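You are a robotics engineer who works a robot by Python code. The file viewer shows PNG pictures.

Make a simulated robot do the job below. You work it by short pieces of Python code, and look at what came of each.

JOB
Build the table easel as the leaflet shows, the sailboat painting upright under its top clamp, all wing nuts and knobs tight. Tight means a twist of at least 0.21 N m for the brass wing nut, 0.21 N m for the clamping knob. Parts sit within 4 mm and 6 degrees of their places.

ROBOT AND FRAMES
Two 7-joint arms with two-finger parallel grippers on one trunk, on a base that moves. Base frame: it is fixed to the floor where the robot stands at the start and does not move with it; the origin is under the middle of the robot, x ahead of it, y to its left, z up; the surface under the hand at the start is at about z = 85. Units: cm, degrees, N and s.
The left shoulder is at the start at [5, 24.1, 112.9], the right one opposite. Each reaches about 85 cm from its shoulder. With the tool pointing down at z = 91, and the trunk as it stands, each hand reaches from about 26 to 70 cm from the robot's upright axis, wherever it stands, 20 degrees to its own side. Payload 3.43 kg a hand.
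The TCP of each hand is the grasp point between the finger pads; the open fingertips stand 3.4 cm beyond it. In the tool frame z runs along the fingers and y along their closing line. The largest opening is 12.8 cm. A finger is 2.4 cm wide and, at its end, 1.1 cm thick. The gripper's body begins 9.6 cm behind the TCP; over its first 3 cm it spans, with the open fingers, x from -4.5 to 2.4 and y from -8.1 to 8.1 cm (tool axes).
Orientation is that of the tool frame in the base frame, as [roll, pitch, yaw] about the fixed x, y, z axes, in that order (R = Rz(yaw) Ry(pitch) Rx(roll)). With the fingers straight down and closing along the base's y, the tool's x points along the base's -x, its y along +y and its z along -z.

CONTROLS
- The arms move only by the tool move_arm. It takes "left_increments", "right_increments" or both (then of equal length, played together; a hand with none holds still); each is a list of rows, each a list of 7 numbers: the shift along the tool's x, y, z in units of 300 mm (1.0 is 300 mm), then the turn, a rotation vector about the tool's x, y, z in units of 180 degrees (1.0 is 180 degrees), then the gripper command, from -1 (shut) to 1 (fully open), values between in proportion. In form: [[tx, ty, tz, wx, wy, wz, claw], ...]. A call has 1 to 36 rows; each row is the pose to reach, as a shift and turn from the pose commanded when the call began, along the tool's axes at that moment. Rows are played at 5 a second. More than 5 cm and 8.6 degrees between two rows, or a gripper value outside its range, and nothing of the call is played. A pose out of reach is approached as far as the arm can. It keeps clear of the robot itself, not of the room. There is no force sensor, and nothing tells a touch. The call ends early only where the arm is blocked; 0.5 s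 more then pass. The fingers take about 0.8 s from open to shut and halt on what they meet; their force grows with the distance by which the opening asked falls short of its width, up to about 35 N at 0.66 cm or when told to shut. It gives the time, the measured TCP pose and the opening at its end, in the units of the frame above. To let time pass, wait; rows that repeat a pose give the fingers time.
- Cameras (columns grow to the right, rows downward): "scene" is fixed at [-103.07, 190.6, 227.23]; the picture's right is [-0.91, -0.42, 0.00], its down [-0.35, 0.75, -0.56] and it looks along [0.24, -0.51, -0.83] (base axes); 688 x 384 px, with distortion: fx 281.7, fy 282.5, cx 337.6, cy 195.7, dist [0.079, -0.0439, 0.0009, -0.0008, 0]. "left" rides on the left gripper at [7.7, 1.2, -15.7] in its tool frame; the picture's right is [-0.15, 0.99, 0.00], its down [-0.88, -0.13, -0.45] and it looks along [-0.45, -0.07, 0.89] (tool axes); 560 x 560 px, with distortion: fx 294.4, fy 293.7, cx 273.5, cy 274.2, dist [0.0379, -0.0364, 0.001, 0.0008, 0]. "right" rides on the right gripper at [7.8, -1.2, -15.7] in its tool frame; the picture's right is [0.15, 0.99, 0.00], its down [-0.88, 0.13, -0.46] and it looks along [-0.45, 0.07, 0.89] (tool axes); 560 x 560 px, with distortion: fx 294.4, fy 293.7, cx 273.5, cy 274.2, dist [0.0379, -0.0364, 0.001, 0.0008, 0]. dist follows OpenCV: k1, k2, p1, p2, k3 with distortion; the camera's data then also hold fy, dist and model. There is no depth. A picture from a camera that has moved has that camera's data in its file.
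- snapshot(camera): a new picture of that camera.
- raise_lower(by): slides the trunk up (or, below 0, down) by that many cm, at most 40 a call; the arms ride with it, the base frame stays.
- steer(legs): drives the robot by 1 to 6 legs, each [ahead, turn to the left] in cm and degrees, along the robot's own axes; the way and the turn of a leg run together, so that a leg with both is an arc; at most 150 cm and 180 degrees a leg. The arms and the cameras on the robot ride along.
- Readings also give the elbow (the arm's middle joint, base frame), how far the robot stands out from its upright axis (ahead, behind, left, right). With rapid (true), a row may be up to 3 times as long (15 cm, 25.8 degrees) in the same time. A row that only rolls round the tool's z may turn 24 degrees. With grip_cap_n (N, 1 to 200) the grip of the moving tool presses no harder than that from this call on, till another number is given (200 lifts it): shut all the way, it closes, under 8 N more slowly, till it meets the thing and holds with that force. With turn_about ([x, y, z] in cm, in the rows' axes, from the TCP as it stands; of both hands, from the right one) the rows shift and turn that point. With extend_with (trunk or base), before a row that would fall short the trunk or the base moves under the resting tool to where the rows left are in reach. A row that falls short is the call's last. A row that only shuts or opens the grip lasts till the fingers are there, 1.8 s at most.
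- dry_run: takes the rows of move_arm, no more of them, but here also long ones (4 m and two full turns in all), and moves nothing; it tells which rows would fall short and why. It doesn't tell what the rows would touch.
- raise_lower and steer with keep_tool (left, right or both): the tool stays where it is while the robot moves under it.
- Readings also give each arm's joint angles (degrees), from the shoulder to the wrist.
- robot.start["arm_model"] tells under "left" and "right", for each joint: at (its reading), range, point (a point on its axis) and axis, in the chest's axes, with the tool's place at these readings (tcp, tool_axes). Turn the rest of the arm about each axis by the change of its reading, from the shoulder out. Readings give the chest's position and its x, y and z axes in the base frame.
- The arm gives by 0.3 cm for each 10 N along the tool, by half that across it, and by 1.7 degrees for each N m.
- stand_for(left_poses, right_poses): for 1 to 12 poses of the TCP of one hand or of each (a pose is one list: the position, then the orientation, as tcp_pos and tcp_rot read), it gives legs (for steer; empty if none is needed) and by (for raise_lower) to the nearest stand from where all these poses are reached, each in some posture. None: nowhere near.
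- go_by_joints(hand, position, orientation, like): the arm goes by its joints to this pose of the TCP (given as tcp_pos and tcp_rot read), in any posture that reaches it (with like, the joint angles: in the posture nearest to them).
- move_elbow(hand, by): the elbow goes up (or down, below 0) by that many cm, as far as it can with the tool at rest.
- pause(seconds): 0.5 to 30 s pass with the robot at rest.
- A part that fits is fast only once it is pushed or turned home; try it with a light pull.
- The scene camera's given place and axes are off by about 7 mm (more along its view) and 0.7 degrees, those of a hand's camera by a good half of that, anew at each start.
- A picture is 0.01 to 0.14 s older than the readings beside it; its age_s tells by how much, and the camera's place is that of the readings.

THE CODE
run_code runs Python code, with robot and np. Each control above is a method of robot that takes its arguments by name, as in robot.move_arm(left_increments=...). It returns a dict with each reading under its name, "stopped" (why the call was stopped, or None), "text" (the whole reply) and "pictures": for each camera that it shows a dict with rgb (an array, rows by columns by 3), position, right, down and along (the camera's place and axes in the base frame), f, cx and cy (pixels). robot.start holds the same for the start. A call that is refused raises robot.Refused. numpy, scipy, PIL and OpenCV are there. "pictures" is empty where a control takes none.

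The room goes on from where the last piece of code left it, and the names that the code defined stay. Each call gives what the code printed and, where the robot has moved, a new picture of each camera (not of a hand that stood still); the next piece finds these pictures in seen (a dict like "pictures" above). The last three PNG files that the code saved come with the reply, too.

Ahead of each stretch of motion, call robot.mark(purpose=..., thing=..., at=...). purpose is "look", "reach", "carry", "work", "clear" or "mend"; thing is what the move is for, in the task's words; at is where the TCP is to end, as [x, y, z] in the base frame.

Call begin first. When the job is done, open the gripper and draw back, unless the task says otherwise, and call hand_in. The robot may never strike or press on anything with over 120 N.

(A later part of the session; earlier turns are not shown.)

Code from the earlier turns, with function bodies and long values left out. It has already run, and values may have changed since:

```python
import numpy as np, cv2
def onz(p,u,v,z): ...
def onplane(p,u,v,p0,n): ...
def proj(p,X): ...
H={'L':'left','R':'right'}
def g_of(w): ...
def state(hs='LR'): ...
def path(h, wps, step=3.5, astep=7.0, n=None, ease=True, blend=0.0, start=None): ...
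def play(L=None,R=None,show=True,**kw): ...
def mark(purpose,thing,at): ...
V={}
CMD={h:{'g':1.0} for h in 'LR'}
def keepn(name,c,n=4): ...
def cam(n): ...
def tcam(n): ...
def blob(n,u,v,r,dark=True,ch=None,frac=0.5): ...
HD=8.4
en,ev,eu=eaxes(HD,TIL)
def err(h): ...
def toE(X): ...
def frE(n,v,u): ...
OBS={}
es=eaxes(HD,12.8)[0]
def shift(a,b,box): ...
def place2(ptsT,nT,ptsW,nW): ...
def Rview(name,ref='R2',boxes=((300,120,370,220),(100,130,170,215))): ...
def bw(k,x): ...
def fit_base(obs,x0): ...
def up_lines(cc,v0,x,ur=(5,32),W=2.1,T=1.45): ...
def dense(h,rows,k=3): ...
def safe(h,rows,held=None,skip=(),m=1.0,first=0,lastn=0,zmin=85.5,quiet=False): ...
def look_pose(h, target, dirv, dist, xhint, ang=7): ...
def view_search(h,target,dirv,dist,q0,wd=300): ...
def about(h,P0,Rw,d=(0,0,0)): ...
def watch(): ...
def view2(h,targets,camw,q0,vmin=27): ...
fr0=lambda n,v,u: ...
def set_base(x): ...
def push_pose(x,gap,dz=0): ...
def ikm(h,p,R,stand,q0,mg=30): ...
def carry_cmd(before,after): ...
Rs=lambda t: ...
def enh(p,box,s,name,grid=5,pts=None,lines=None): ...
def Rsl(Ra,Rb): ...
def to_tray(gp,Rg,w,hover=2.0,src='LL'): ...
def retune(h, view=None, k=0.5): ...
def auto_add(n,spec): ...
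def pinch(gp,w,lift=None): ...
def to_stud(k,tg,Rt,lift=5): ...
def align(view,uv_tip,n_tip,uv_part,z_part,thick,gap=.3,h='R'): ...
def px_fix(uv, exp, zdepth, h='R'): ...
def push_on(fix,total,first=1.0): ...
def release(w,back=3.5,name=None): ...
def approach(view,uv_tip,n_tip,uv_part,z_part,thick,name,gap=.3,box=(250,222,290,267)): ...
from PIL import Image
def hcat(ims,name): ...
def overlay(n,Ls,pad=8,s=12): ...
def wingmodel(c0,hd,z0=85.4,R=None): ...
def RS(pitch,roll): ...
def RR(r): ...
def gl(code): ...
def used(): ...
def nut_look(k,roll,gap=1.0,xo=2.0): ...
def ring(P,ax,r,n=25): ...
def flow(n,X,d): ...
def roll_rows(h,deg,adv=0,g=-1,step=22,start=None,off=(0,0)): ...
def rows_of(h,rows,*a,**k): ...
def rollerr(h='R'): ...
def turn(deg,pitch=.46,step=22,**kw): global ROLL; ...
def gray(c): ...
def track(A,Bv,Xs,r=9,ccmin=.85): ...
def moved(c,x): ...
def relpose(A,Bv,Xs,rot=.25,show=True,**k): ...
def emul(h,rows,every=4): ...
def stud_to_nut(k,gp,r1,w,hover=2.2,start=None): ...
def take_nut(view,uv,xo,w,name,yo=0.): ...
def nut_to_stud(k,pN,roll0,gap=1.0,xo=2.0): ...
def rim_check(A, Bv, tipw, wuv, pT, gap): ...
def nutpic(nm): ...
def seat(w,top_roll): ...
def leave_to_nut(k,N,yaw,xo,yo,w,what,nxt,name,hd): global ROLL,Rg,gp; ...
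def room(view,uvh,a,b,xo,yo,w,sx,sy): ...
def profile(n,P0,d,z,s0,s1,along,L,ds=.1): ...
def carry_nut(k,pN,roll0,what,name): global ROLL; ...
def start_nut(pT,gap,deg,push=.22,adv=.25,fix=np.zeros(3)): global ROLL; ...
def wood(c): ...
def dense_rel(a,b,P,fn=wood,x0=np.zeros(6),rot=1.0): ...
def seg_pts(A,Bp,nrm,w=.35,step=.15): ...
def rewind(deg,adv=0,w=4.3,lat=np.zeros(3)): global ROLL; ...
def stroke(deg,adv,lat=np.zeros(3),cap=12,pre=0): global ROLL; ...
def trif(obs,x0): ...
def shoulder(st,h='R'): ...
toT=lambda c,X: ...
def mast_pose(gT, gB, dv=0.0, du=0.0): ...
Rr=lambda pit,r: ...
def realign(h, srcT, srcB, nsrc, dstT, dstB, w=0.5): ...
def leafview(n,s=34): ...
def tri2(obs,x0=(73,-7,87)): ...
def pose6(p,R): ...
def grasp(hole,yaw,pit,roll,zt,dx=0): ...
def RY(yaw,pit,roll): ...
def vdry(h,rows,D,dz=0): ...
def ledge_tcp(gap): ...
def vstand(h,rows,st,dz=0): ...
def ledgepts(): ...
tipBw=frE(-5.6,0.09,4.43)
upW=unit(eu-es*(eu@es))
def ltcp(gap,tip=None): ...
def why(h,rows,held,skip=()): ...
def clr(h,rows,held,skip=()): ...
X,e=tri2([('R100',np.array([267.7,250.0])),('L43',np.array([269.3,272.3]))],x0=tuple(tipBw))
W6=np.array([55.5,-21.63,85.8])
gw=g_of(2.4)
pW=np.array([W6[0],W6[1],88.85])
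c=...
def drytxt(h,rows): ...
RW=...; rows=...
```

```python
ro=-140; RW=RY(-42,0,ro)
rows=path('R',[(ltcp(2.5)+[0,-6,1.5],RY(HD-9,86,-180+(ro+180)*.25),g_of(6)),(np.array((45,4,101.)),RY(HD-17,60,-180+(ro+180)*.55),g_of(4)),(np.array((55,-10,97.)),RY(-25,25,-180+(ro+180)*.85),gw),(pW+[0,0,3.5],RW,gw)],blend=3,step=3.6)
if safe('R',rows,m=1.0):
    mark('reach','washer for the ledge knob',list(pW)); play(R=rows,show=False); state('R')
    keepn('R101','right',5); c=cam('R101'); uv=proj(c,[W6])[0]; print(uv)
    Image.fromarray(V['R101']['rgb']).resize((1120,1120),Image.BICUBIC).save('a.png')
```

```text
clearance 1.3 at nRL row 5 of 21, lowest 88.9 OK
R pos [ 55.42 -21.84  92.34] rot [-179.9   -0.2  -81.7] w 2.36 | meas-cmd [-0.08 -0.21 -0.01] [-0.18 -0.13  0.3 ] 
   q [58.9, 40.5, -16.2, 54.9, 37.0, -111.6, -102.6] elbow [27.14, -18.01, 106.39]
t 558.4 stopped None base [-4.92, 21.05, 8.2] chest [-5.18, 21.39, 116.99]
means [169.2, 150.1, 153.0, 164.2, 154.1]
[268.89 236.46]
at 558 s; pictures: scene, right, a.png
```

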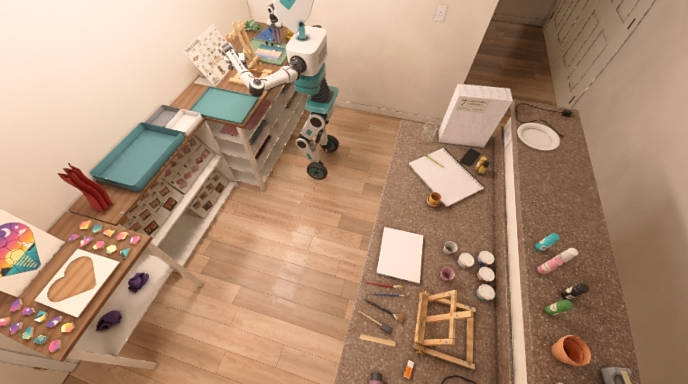

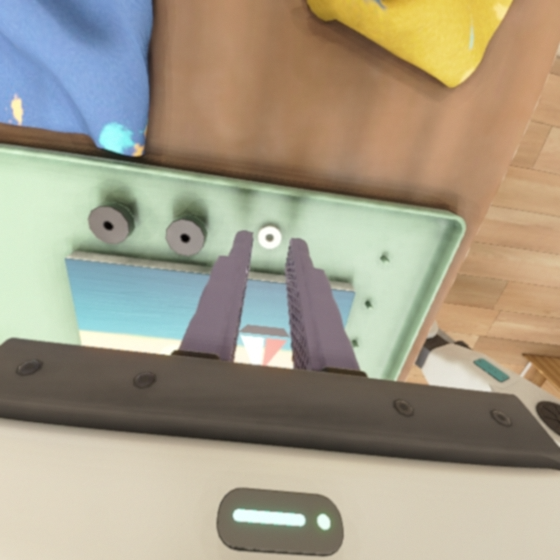

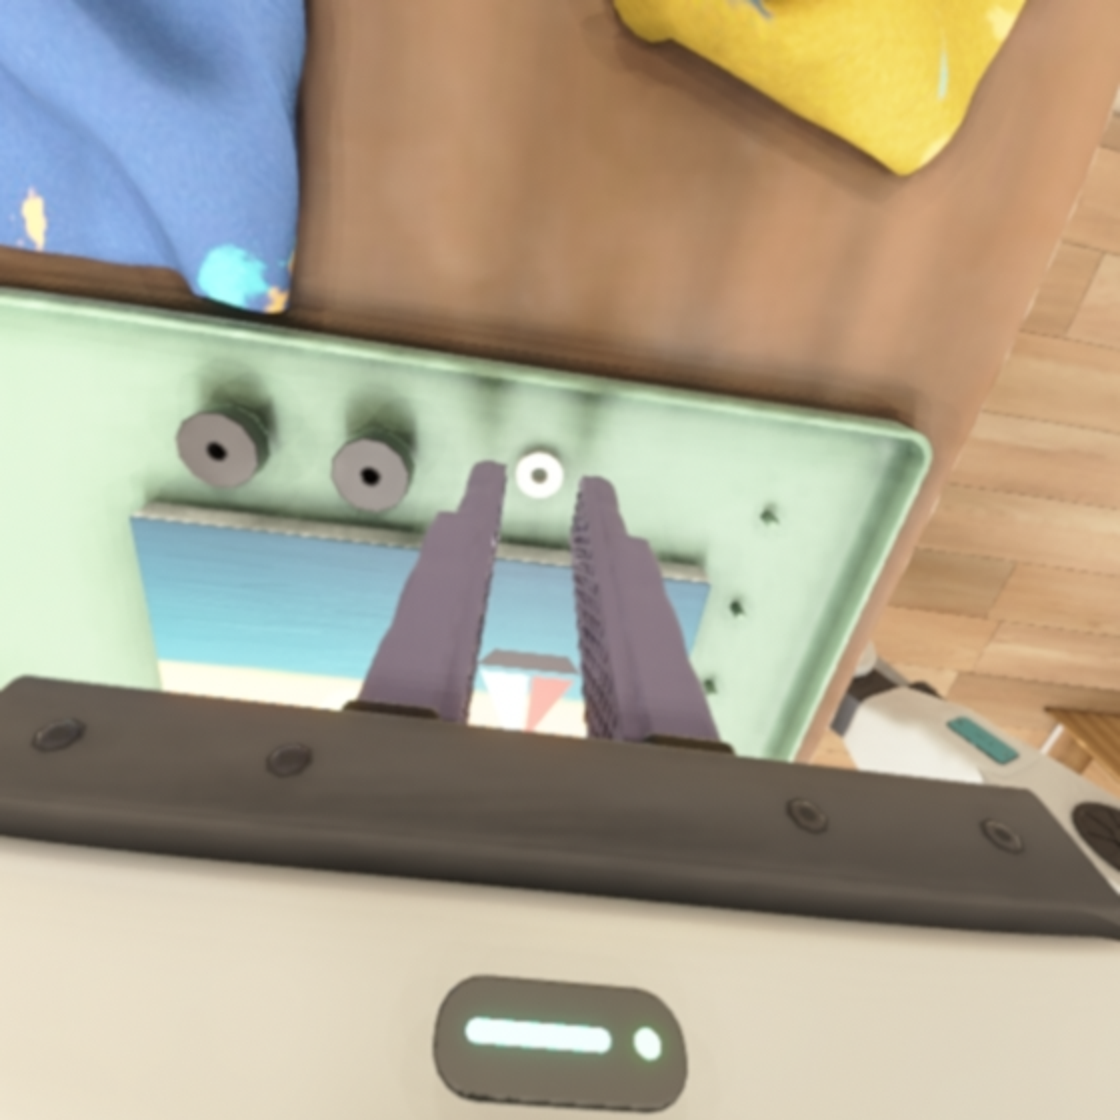

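```python
c=cam('R101'); uv=blob('R101',269.3,237.2,7); print(uv)
enh(V['R101'],(80,185,220,265),10,'a.png',grid=10)
enh(V['R101'],(252,220,288,256),14,'b.png')
print(onz(c,269.3,237.2,85.82), c['tp'], CMD['R']['p'])
```

```text
(269.19, 237.36)
[ 55.45 -21.59  85.82] [ 55.47 -21.76  92.34] [ 55.5  -21.63  92.35]
at 558 s; pictures: a.png, b.png
```

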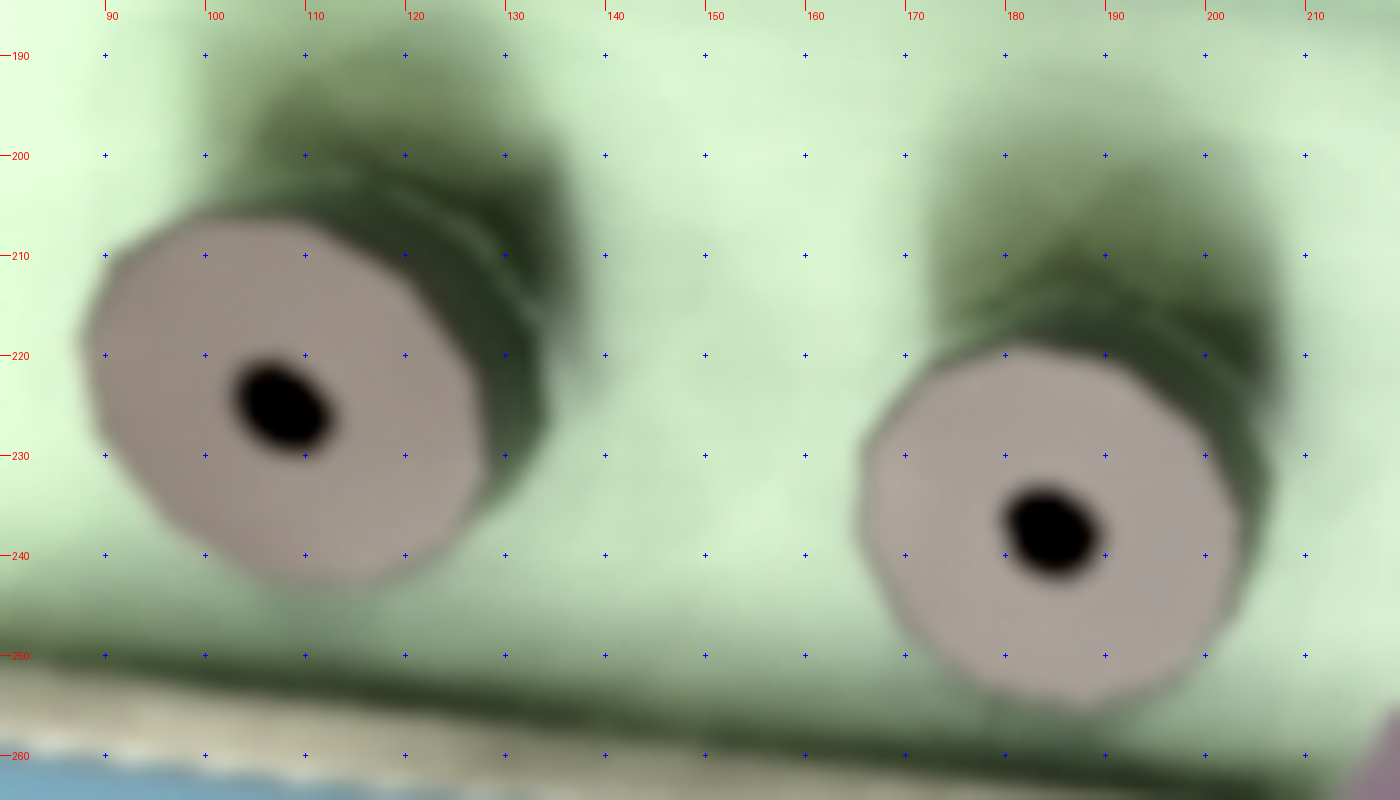

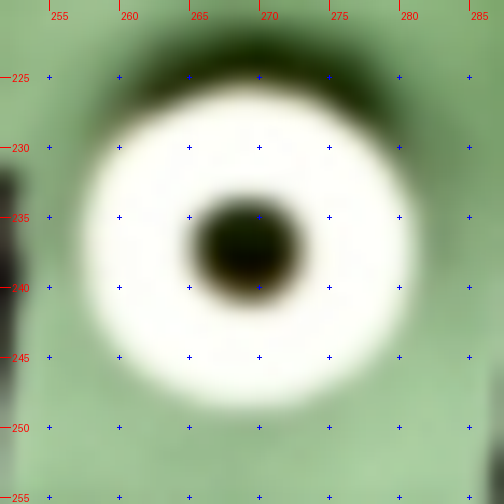

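```python
d=onz(c,*uv,85.82)-c['tp']; gp=np.array([CMD['R']['p'][0]+d[0],CMD['R']['p'][1]+d[1],88.85])
pinch(gp,2.4); state('R')
keepn('R102','right',5); V['R102']['loaded']=True; t=tcam('R102')
uv=blob('R102',270,263,5); print(uv,onz(t,*uv,3.05))
enh(V['R102'],(245,235,295,285),14,'b.png'); enh(V['R102'],(50,200,210,300),8,'a.png',grid=10)
```

```text
R pos [ 55.45 -21.33  88.87] rot [-179.9   -0.2  -81.7] w 1.64 | meas-cmd [-0.04  0.11  0.02] [-0.18 -0.13  0.3 ] 
   q [55.2, 39.8, -15.9, 54.4, 37.1, -107.7, -102.4] elbow [26.41, -18.19, 104.85]
t 560.1 stopped None base [-4.92, 21.05, 8.2] chest [-5.18, 21.39, 116.99]
R pos [ 55.45 -21.33  88.87] rot [-179.9   -0.2  -81.7] w 1.64 | meas-cmd [-0.04  0.11  0.02] [-0.18 -0.13  0.3 ] 
   q [55.2, 39.8, -15.9, 54.4, 37.1, -107.7, -102.4] elbow [26.41, -18.19, 104.85]
t 560.1 stopped None base [-4.92, 21.05, 8.2] chest [-5.18, 21.39, 116.99]
means [152.2, 145.3, 153.4, 151.6, 142.3]
(275.65, 265.63) [-0.94  0.59  3.05]
at 560 s; pictures: scene, right, b.png, a.png
```

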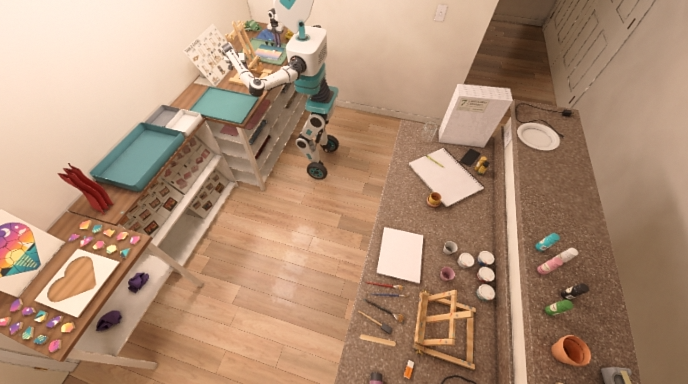

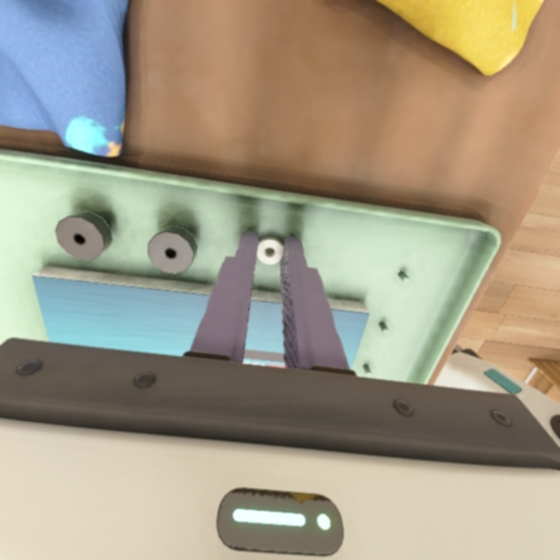

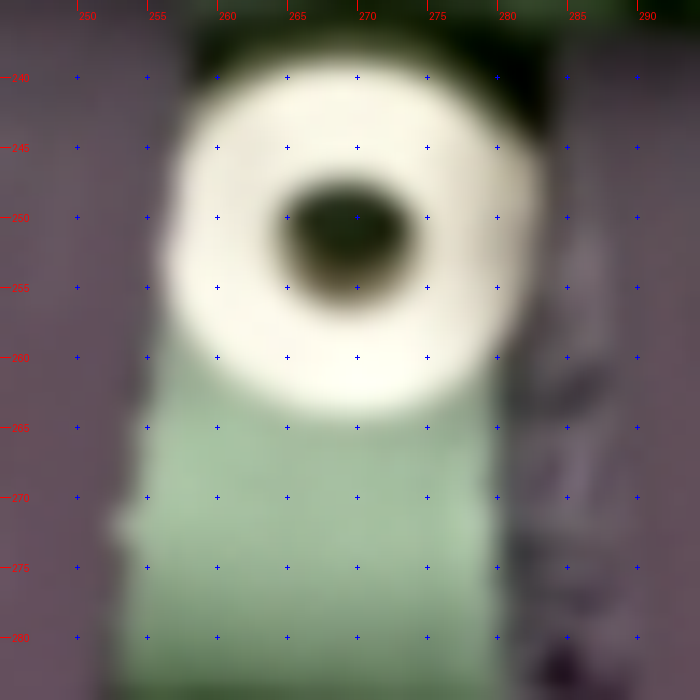

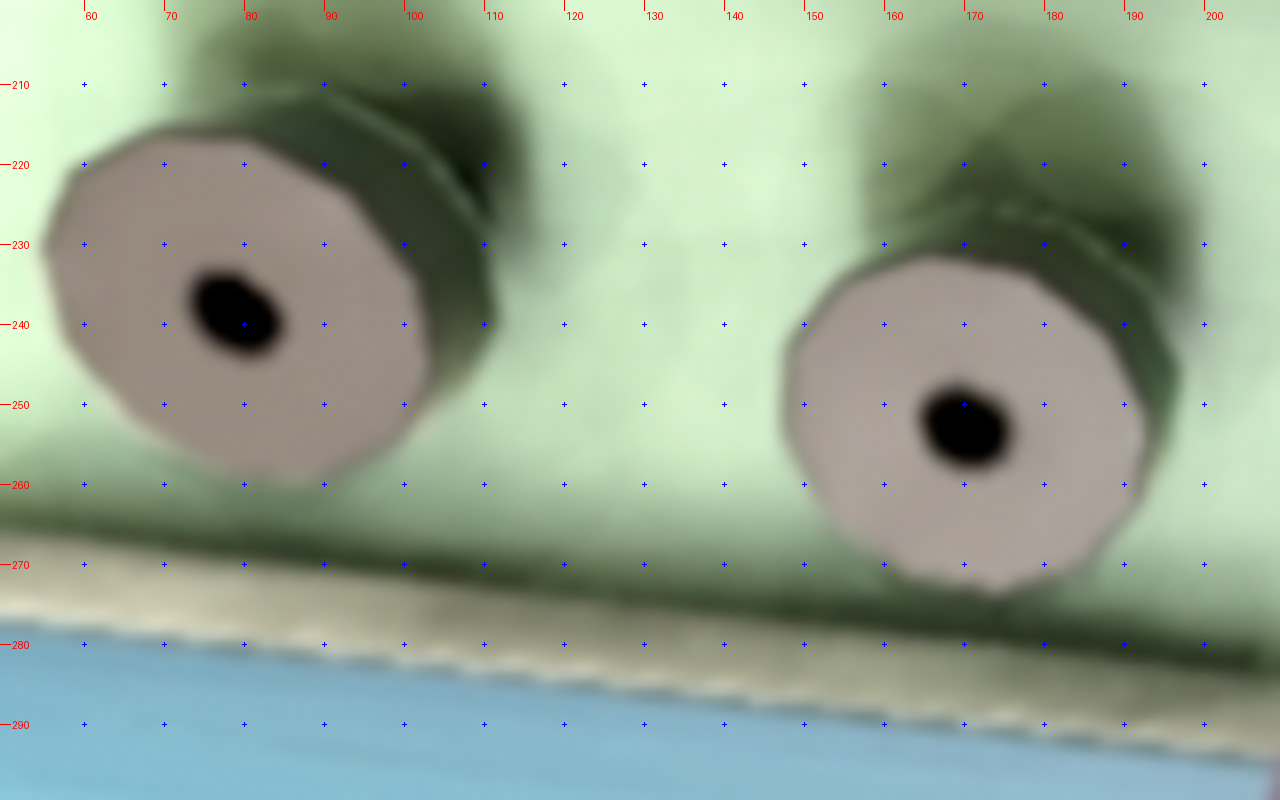

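```python
for nm,a,b in [('K1',(184.7,237.6),(170.3,252.6)),('K2',(107.8,225.2),(79,238.6))]:
    print(nm,tri2([('R101',np.array(a)),('R102',np.array(b))]),onz(cam('R101'),*a,87.45),onz(cam('R102'),*b,87.45))
t=tcam('R102'); pT=onz(t,269.3,251.8,3.05)+[0,0,.42]; print(pT)
tipB2=frE(-5.6,.11,4.33); RT=RS(77.2,-180); print(RT[:,2],es)
tg=tipB2-es*2.7-RT@pT; p0=CMD['R']['p'].copy()
best=None
for v2 in [(45,4,101.),(44,5,101.5),(43.5,6,102)]:
  for g3 in (1.0,.5):
    rows=path('R',[(p0+[0,0,4],RW,-1),(np.array((55,-10,97.)),RY(-25,25,-146),-1),(np.array(v2),RY(HD-17,55,-158),-1),(tg-es*g3+[0,-6,1.5],RY(HD-9,72,-172),-1),(tg,RT,-1)],blend=2.5,step=3.6)
    r_=drytxt('R',rows); c_=clr('R',rows,None); print(v2,g3,len(rows),round(c_,1),r_)
    if r_=='ok' and (best is None or c_>best[0]): best=(c_,rows)
if best and best[0]>1.2:
    rows=best[1]; mark('carry','washer for the ledge knob',list(tg+es*4.1)); play(R=rows,show=False); ROLL=-180; state('R')
    keepn('R103','right',5); V['R103']['loaded']=True; c=cam('R103'); print(proj(c,[tipB2]))
    enh(V['R103'],(245,215,295,270),16,'a.png',pts=proj(c,[tipB2]))
```

```text
K1 (array([ 61.39, -20.38,  87.54]), np.float64(0.17486294609113884)) [ 61.42 -20.35  87.45] [ 61.4  -20.33  87.45]
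K2 (array([ 66.82, -19.55,  87.2 ]), np.float64(0.46013407061397515)) [ 66.72 -19.7   87.45] [ 66.67 -19.67  87.45]
[0.02 0.01 3.47]
[ 0.96  0.15 -0.22] [ 0.96  0.15 -0.22]
(45, 4, 101.0) 1.0 21 2.5 ok
(45, 4, 101.0) 0.5 21 2.5 ok
(44, 5, 101.5) 1.0 21 2.5 ok
(44, 5, 101.5) 0.5 21 2.5 ok
(43.5, 6, 102) 1.0 21 2.5 ok
(43.5, 6, 102) 0.5 21 2.5 ok
R pos [37.59 25.66 98.82] rot [-179.9  -76.9    8.8] w 1.69 | meas-cmd [ 0.12 -0.09 -0.07] [-0.02  0.3   0.  ] 
   q [25.0, 10.9, -72.0, 129.5, -45.6, -95.8, -122.4] elbow [17.25, -3.72, 89.05]
t 564.8 stopped None base [-4.92, 21.05, 8.2] chest [-5.29, 21.29, 116.96]
means [166.9, 181.2, 183.6, 174.7, 176.3]
[[268.25 235.36]]
at 565 s; pictures: scene, right, a.png
```

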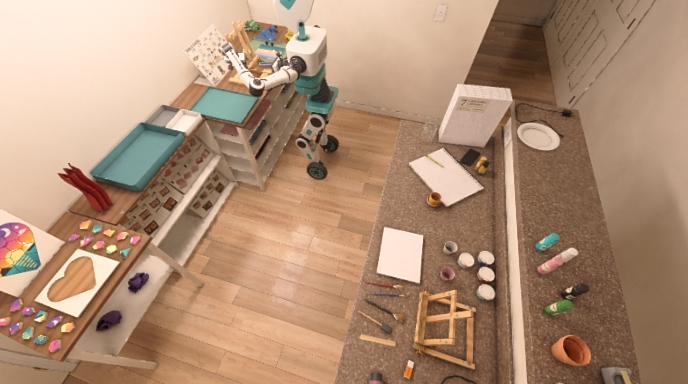

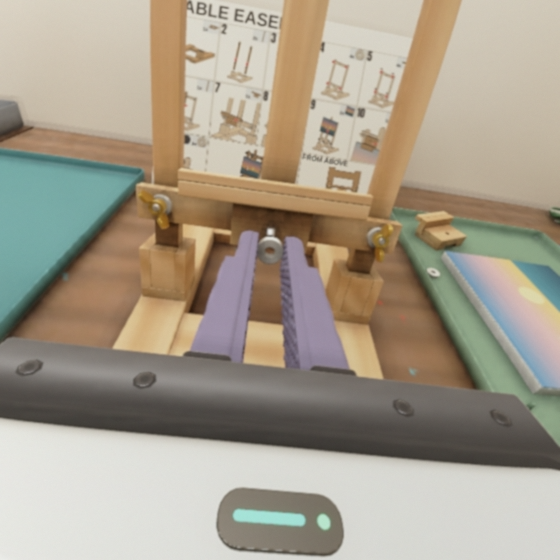

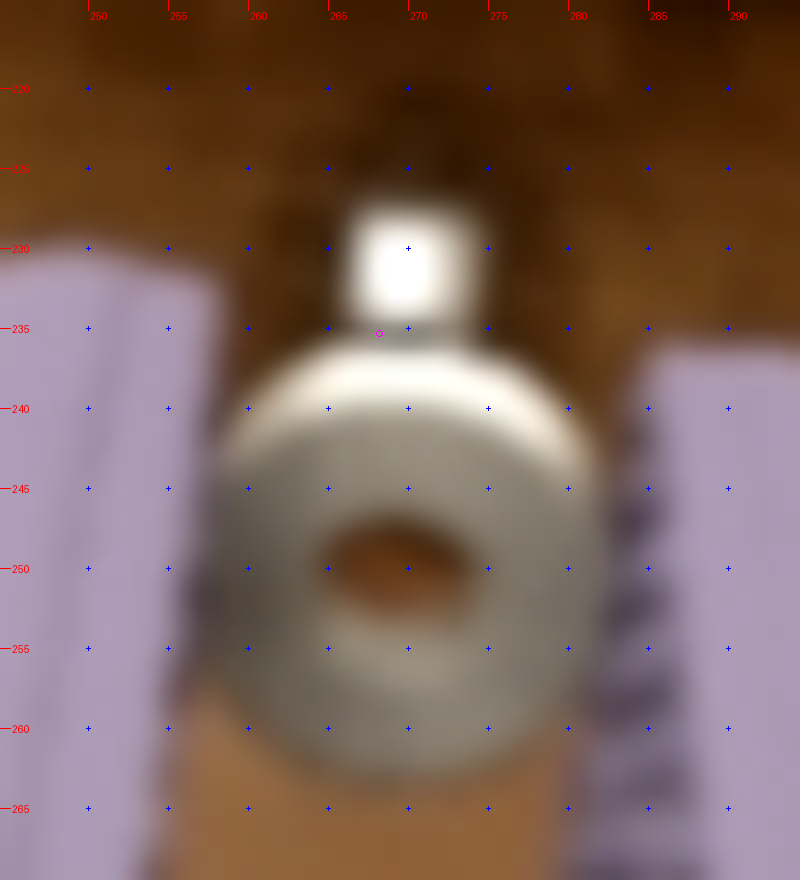

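```python
c=cam('R103'); t=tcam('R103')
print(proj(c,[tipB2,tipB2+es*1.5,tipB2+es*1.5+upW*.29,tipB2+upW*.2,tipB2+es*.1+upW*.29]))
print(toE(onplane(c,270.4,227.5,frE(-4.1,0,0),en)), toE(onplane(c,270.1,234.7,frE(-5.6,0,0),en)))
d,pT=align('R103',(270.1,237.0),-5.62,(269.3,252.0),3.05,.42,.3)
# outer studs as a check of this picture's pose against R100
enh(V['R103'],(142,190,176,224),12,'t0.png'); enh(V['R103'],(361,223,395,257),12,'t1.png'); enh(V['R100'],(133,215,167,249),12,'t2.png'); enh(V['R100'],(364,247,398,281),12,'t3.png'); hcat(['t0.png','t1.png','t2.png','t3.png'],'a.png')
```

```text
[[268.25 235.36]
 [268.51 229.01]
 [269.03 225.57]
 [268.62 232.89]
 [268.81 231.33]]
[-4.1  -0.02  4.46] [-5.6  -0.02  4.4 ]
tip [-5.62 -0.05  4.23] part [0.   0.01 3.47] move [ 2.23 -0.03 -0.04] | expect tip at [269.42 247.98]
at 565 s; pictures: t2.png, t3.png, a.png
```

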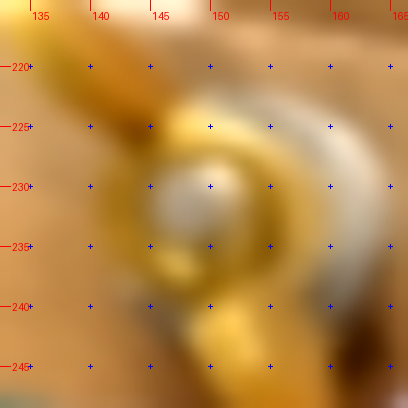

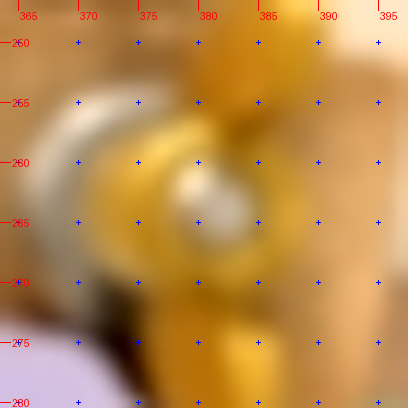

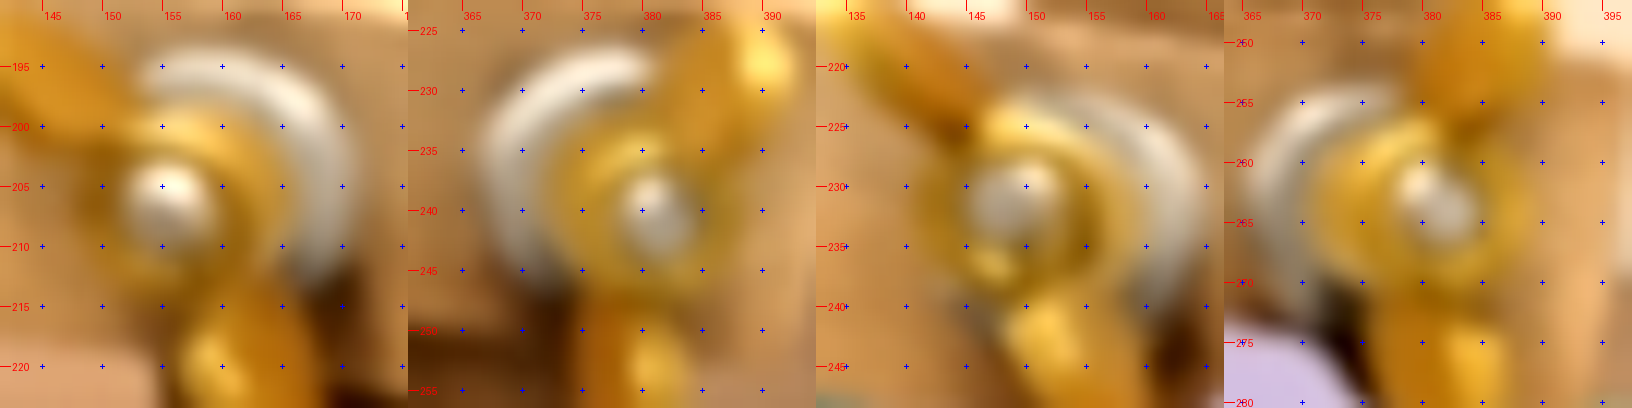

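```python
c=cam('R103'); print(toE(onplane(c,155.3,208,frE(-3.5,0,0),en)),toE(onplane(c,381.5,241,frE(-3.5,0,0),en)))
c2=cam('R100'); print(toE(onplane(c2,148,231.6,frE(-3.5,0,0),en)),toE(onplane(c2,382,264.2,frE(-3.5,0,0),en)))
pT,ex=approach('R103',(270.1,237.1),-5.62,(269.3,252.0),3.05,.42,'R104',gap=.3,box=(250,226,290,268))
print(ex)
```

```text
[-3.5   9.23  4.48] [-3.5  -9.44  4.46]
[-3.5   9.4   4.43] [-3.5  -9.38  4.38]
tip [-5.62 -0.05  4.22] part [0.   0.01 3.47] move [ 2.23 -0.03 -0.04] | expect tip at [269.42 247.98]
(array([ 0.14, -0.02, -0.11]), array([ 0.07,  0.3 , -0.09]))
means [174.2, 171.9, 182.1, 178.0, 184.6]
[269.42 247.98]
at 566 s; pictures: scene, right, a.png
```

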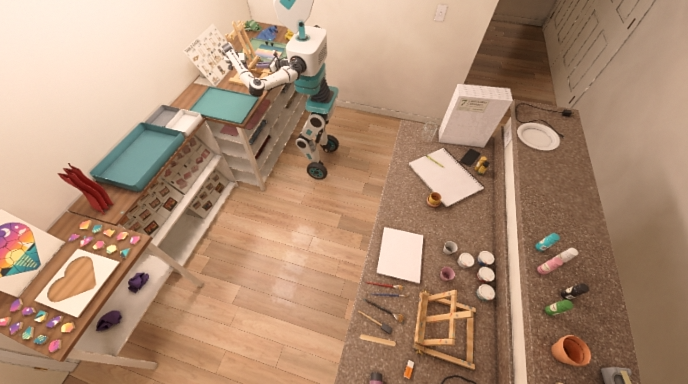

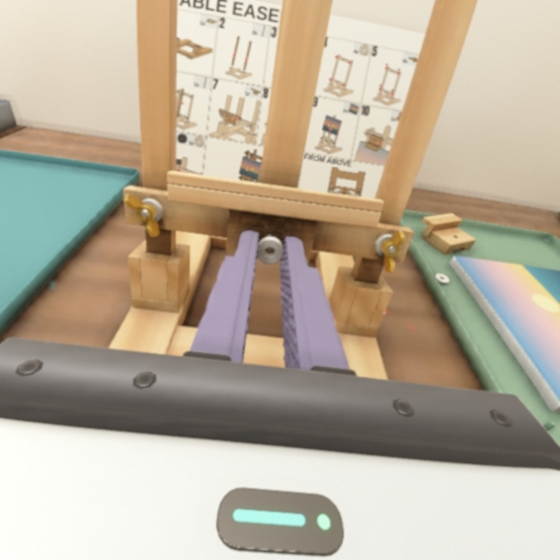

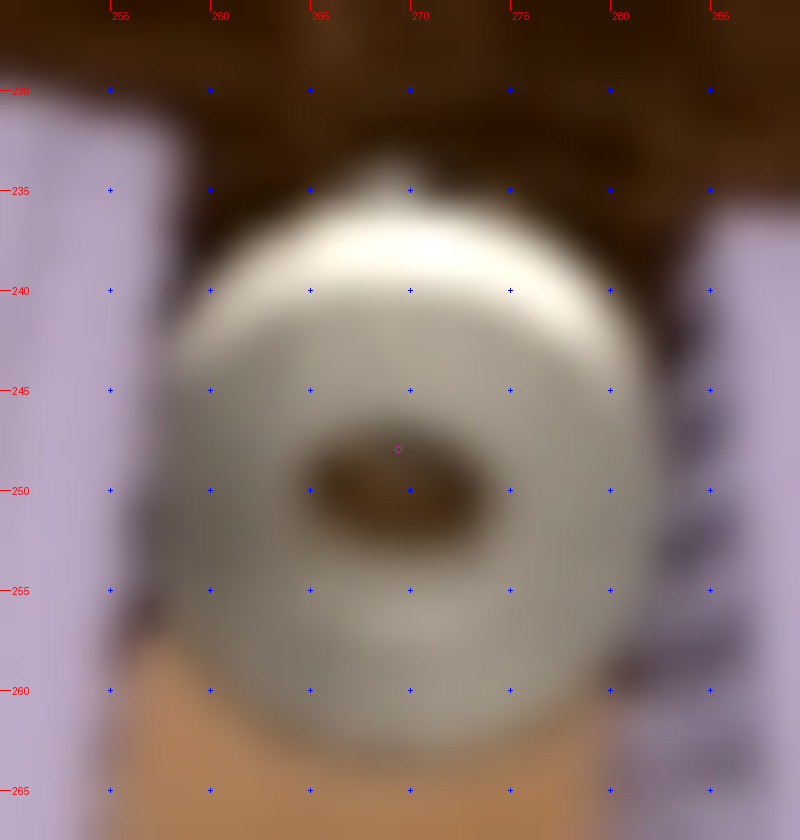

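```python
t=tcam('R104'); print(proj(t,[pT+[0.29,0,1.8],pT+[0,0,1.8],pT+[-.25,0,.3],pT+[0,0,.3]]))
enh(V['R104'],(131,194,165,228),12,'t0.png'); enh(V['R104'],(372,229,406,263),12,'t1.png'); enh(V['R104'],(262,243,278,259),25,'t2.png'); hcat(['t0.png','t1.png','t2.png'],'a.png')
c=cam('R103'); c4=cam('R104')
A_=onplane(c,155.3,208,frE(-3.5,0,0),en); B_=onplane(c,381.5,241,frE(-3.5,0,0),en); print(proj(c4,[A_,B_]), toE(c4['tp']+c4['tR']@pT))
```

```text
[[270.21 236.7 ]
 [269.64 240.37]
 [268.9  251.27]
 [269.42 247.98]]
[[144.58 214.72]
 [392.09 250.21]] [-5.88  0.01  4.13]
at 566 s; pictures: t1.png, t2.png, a.png
```

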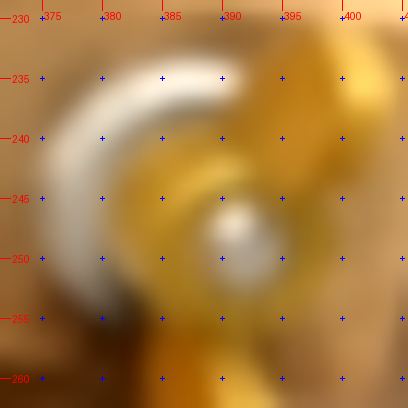

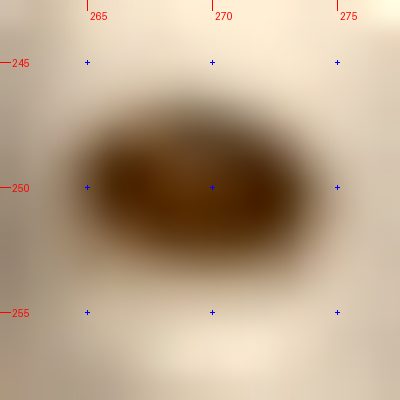

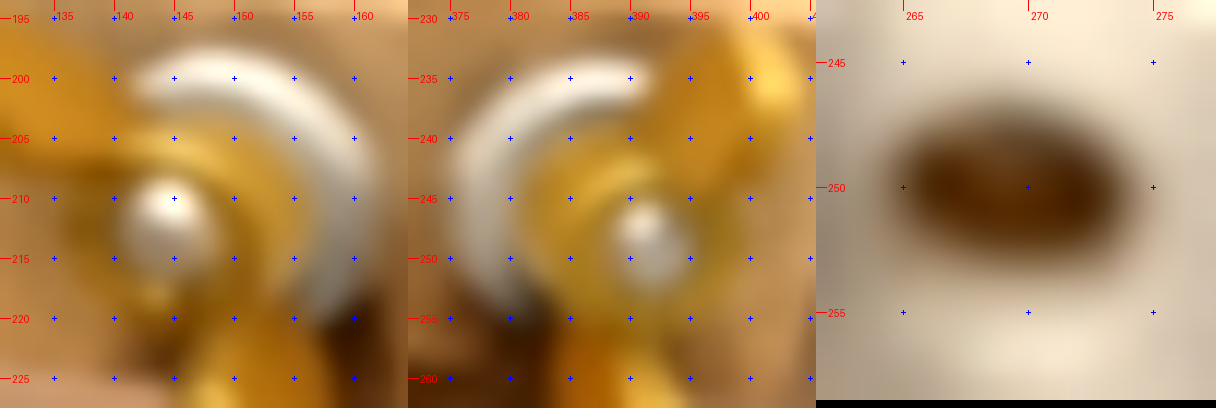

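```python
p1=CMD['R']['p']+upW*.19+es*.05; play(R=[(p1,CMD['R']['R'],-1)]*1,show=False); print(err('R'))
keepn('R105','right',5); V['R105']['loaded']=True
print(shift(V['R104'],V['R105'],(125,185,175,230)),shift(V['R104'],V['R105'],(368,225,412,270)))
enh(V['R105'],(250,226,290,268),16,'t0.png'); enh(V['R105'],(262,243,278,259),25,'t2.png'); hcat(['t0.png','t2.png'],'a.png')
```

```text
(array([ 0.13, -0.02, -0.09]), array([0.04, 0.3 , 0.01]))
means [179.2, 192.1, 187.6, 171.2, 176.7]
(array([0.16, 2.93], dtype=float32), 0.982) (array([-0.6 ,  2.72], dtype=float32), 0.98)
at 566 s; pictures: scene, t0.png, t2.png, a.png
```

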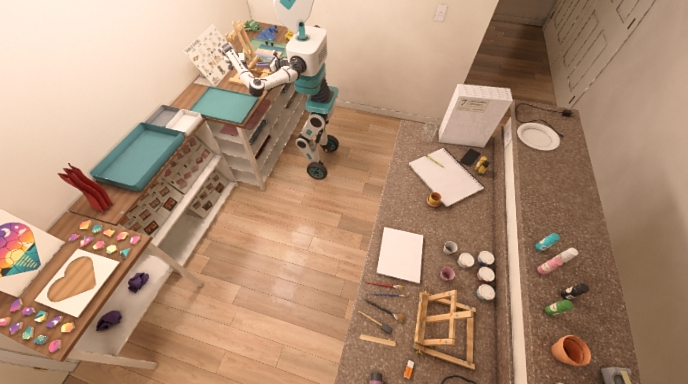

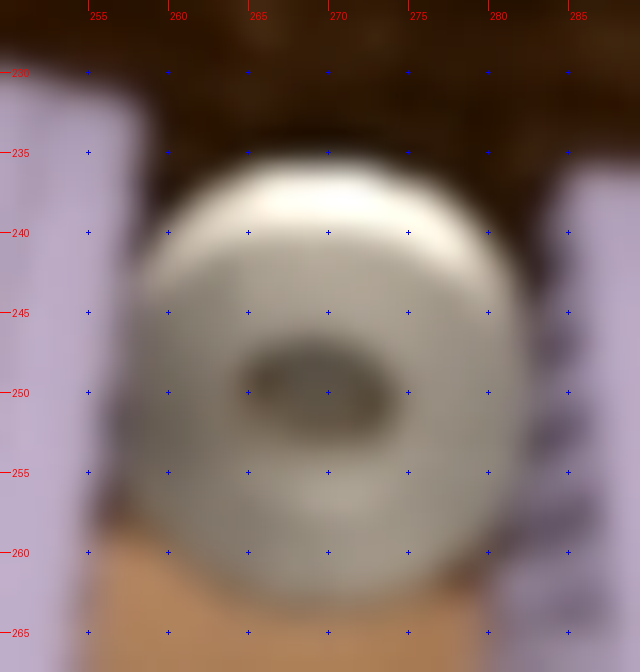

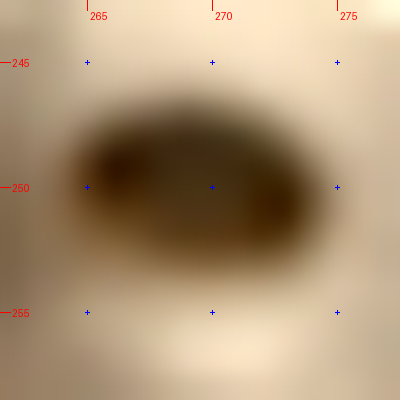

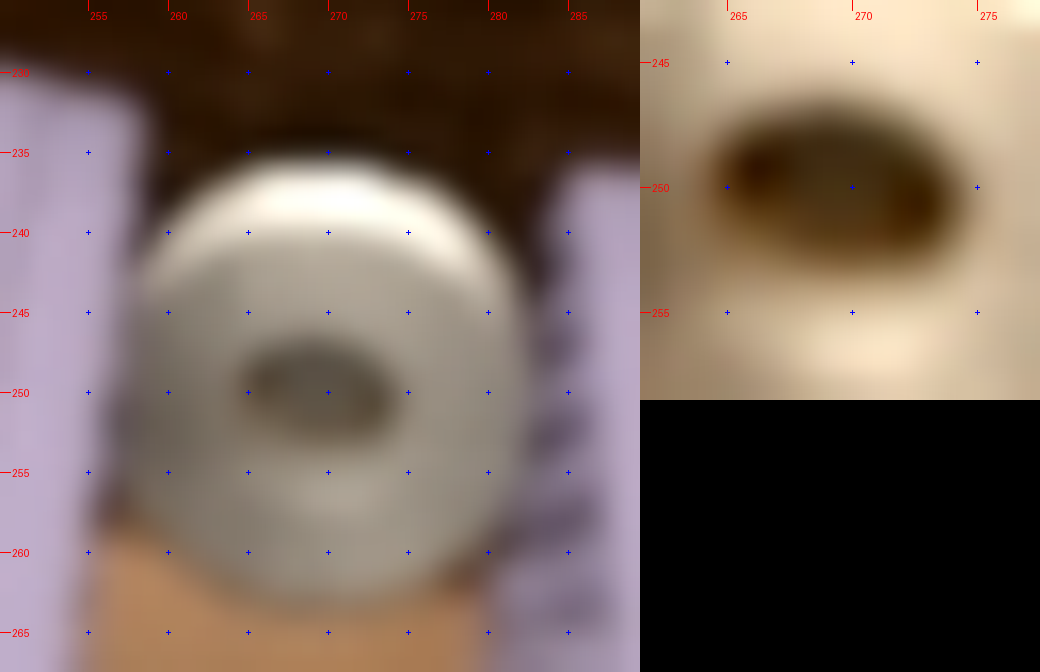

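```python
push_on(np.zeros(3),1.65)
keepn('R106','right',5); V['R106']['loaded']=True
enh(V['R106'],(250,226,290,272),16,'a.png'); keepn('L44','left',4)
print(shift(V['L43'],V['L44'],(235,150,425,200)))
```

```text
(array([-0.5 ,  0.02,  0.24]), array([ 0.24, -0.  ,  0.13]))
means [190.3, 171.6, 186.4, 186.8, 180.4]
means [168.6, 170.8, 164.7, 169.1]
(array([ 5.84, -0.74], dtype=float32), 0.995)
at 568 s; pictures: scene, right, a.png
```

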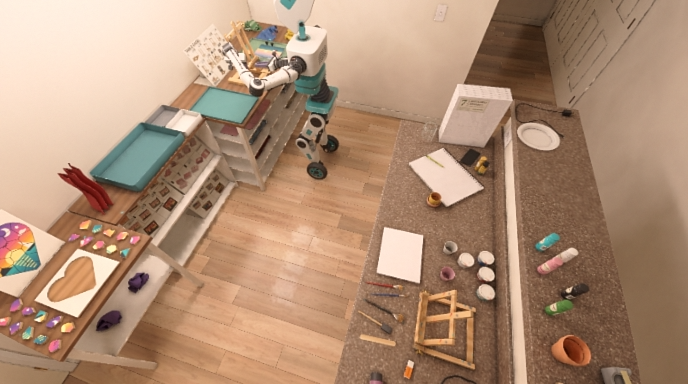

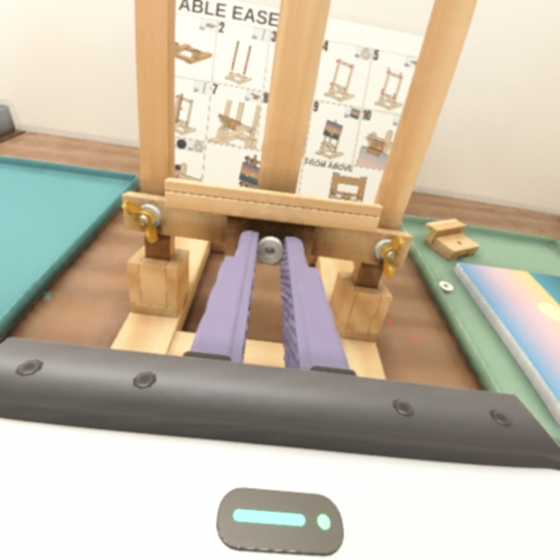

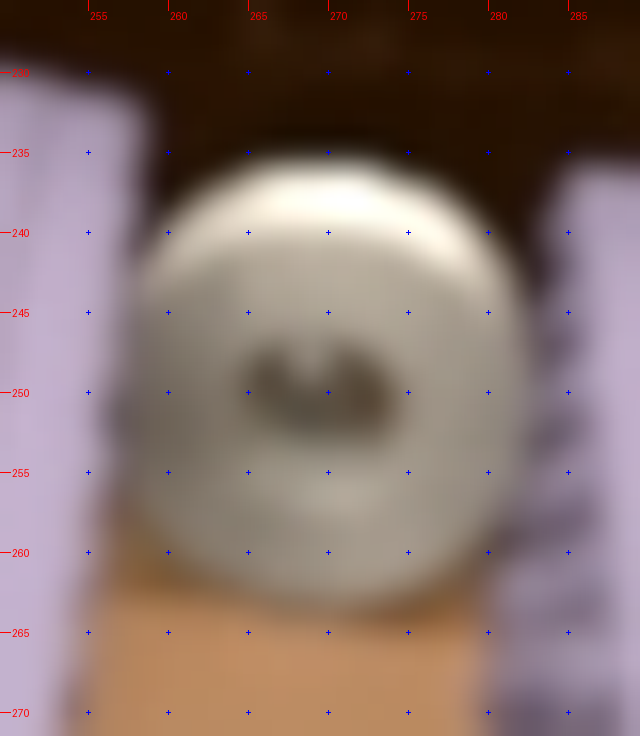

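```python
print('base',shift(V['L43'],V['L44'],(235,150,425,200)),'upright top',shift(V['L43'],V['L44'],(325,300,350,370)),'leaflet',shift(V['L43'],V['L44'],(420,250,520,340)),'tray',shift(V['L43'],V['L44'],(190,40,330,100)))
c=cam('L43'); X=onz(c,330,165,87.3); print(X,onz(c,335.84,164.26,87.3)-X)
a=shift(V['R105'],V['R106'],(125,190,175,235)); b=shift(V['R105'],V['R106'],(368,228,412,272)); print(a,b,'rel travel',(b[0][0]-a[0][0])/247*22.5)
print('washer in hand',shift(V['R105'],V['R106'],(257,233,283,246)))
print(toE(cam('R105')['tp']),toE(cam('R106')['tp']),toE(CMD['R']['p']))
enh(V['R106'],(262,243,278,259),30,'t2.png'); enh(V['L44'],(250,235,330,315),9,'t1.png',grid=10); hcat(['t2.png','t1.png'],'a.png')
```

```text
base (array([ 5.84, -0.74], dtype=float32), 0.995) upright top (array([ 0.  , -0.06], dtype=float32), 0.976) leaflet (array([ 0.31, -0.74], dtype=float32), 0.891) tray (array([ 1.03, -0.44], dtype=float32), 0.924)
[48.88 39.92 87.3 ] [0.75 0.3  0.  ]
(array([-1.79,  2.87], dtype=float32), 0.983) (array([-0.26,  2.41], dtype=float32), 0.939) rel travel 0.13937247
washer in hand (array([0.03, 0.05], dtype=float32), 0.999)
[-9.35  0.05  4.44] [-8.29  0.07  4.73] [-7.84  0.09  4.52]
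at 568 s; pictures: t2.png, t1.png, a.png
```

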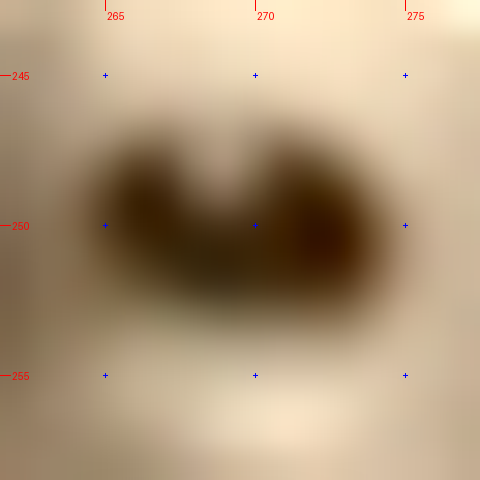

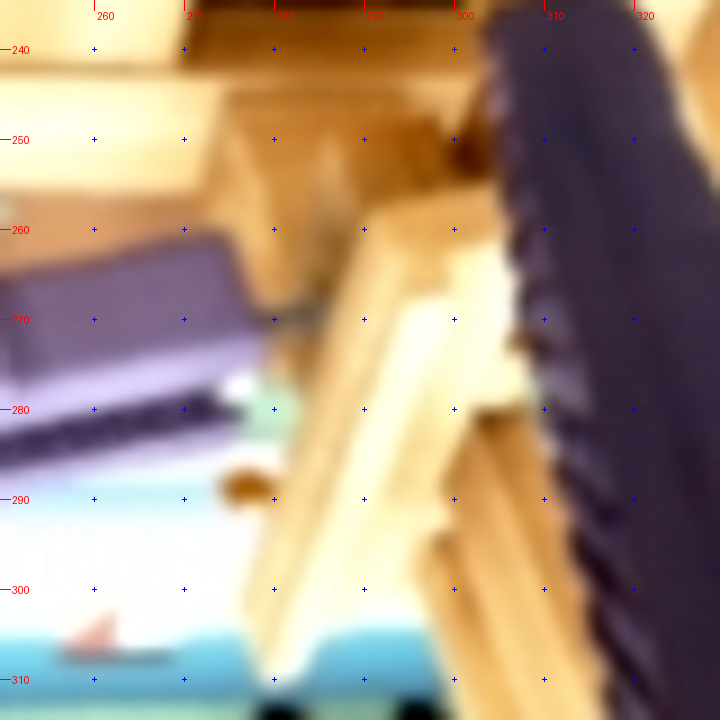

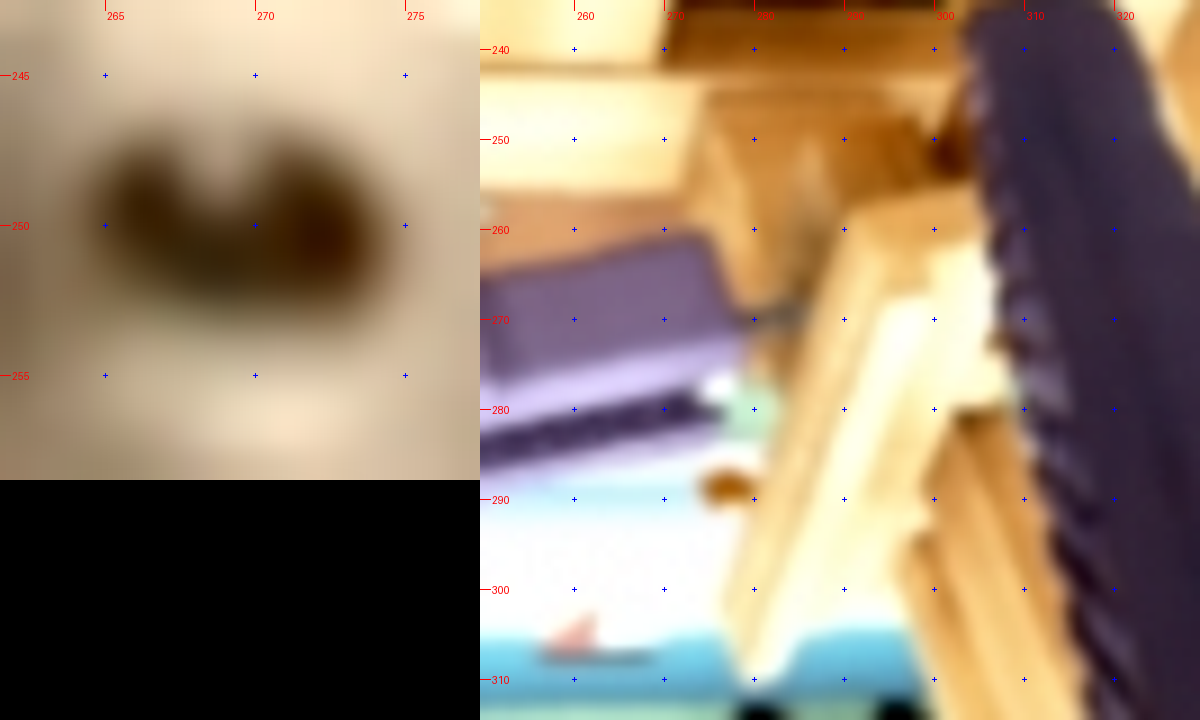

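```python
mark('mend','washer for the ledge knob',list(frE(-7.1,.17,4.69)))
R1=CMD['R']['R']; pa=frE(-8.25,.14,4.58); pb=frE(-8.6,.17,4.66)
play(R=[(pa,R1,-1),(pb,R1,-1),(pb,R1,-1)],show=False); print(err('R'))
keepn('R107','right',5); V['R107']['loaded']=True; keepn('L45','left',4)
a=shift(V['R105'],V['R107'],(125,190,175,235)); b=shift(V['R105'],V['R107'],(368,228,412,272)); print(a,b,'rel travel',(b[0][0]-a[0][0])/247*22.5)
print('base',shift(V['L43'],V['L45'],(235,150,425,200)))
enh(V['R107'],(250,226,290,268),16,'t0.png'); enh(V['R107'],(262,243,278,259),25,'t2.png'); hcat(['t0.png','t2.png'],'a.png')
```

```text
(array([-0.02,  0.02, -0.  ]), array([0.07, 0.2 , 0.11]))
means [183.7, 178.6, 185.2, 182.3, 178.9]
means [174.0, 177.6, 170.7, 157.5]
(array([-2.18,  1.3 ], dtype=float32), 0.964) (array([-1.9 ,  1.13], dtype=float32), 0.974) rel travel 0.025506081
base (array([ 5.38, -0.23], dtype=float32), 0.983)
at 568 s; pictures: scene, t0.png, t2.png, a.png
```

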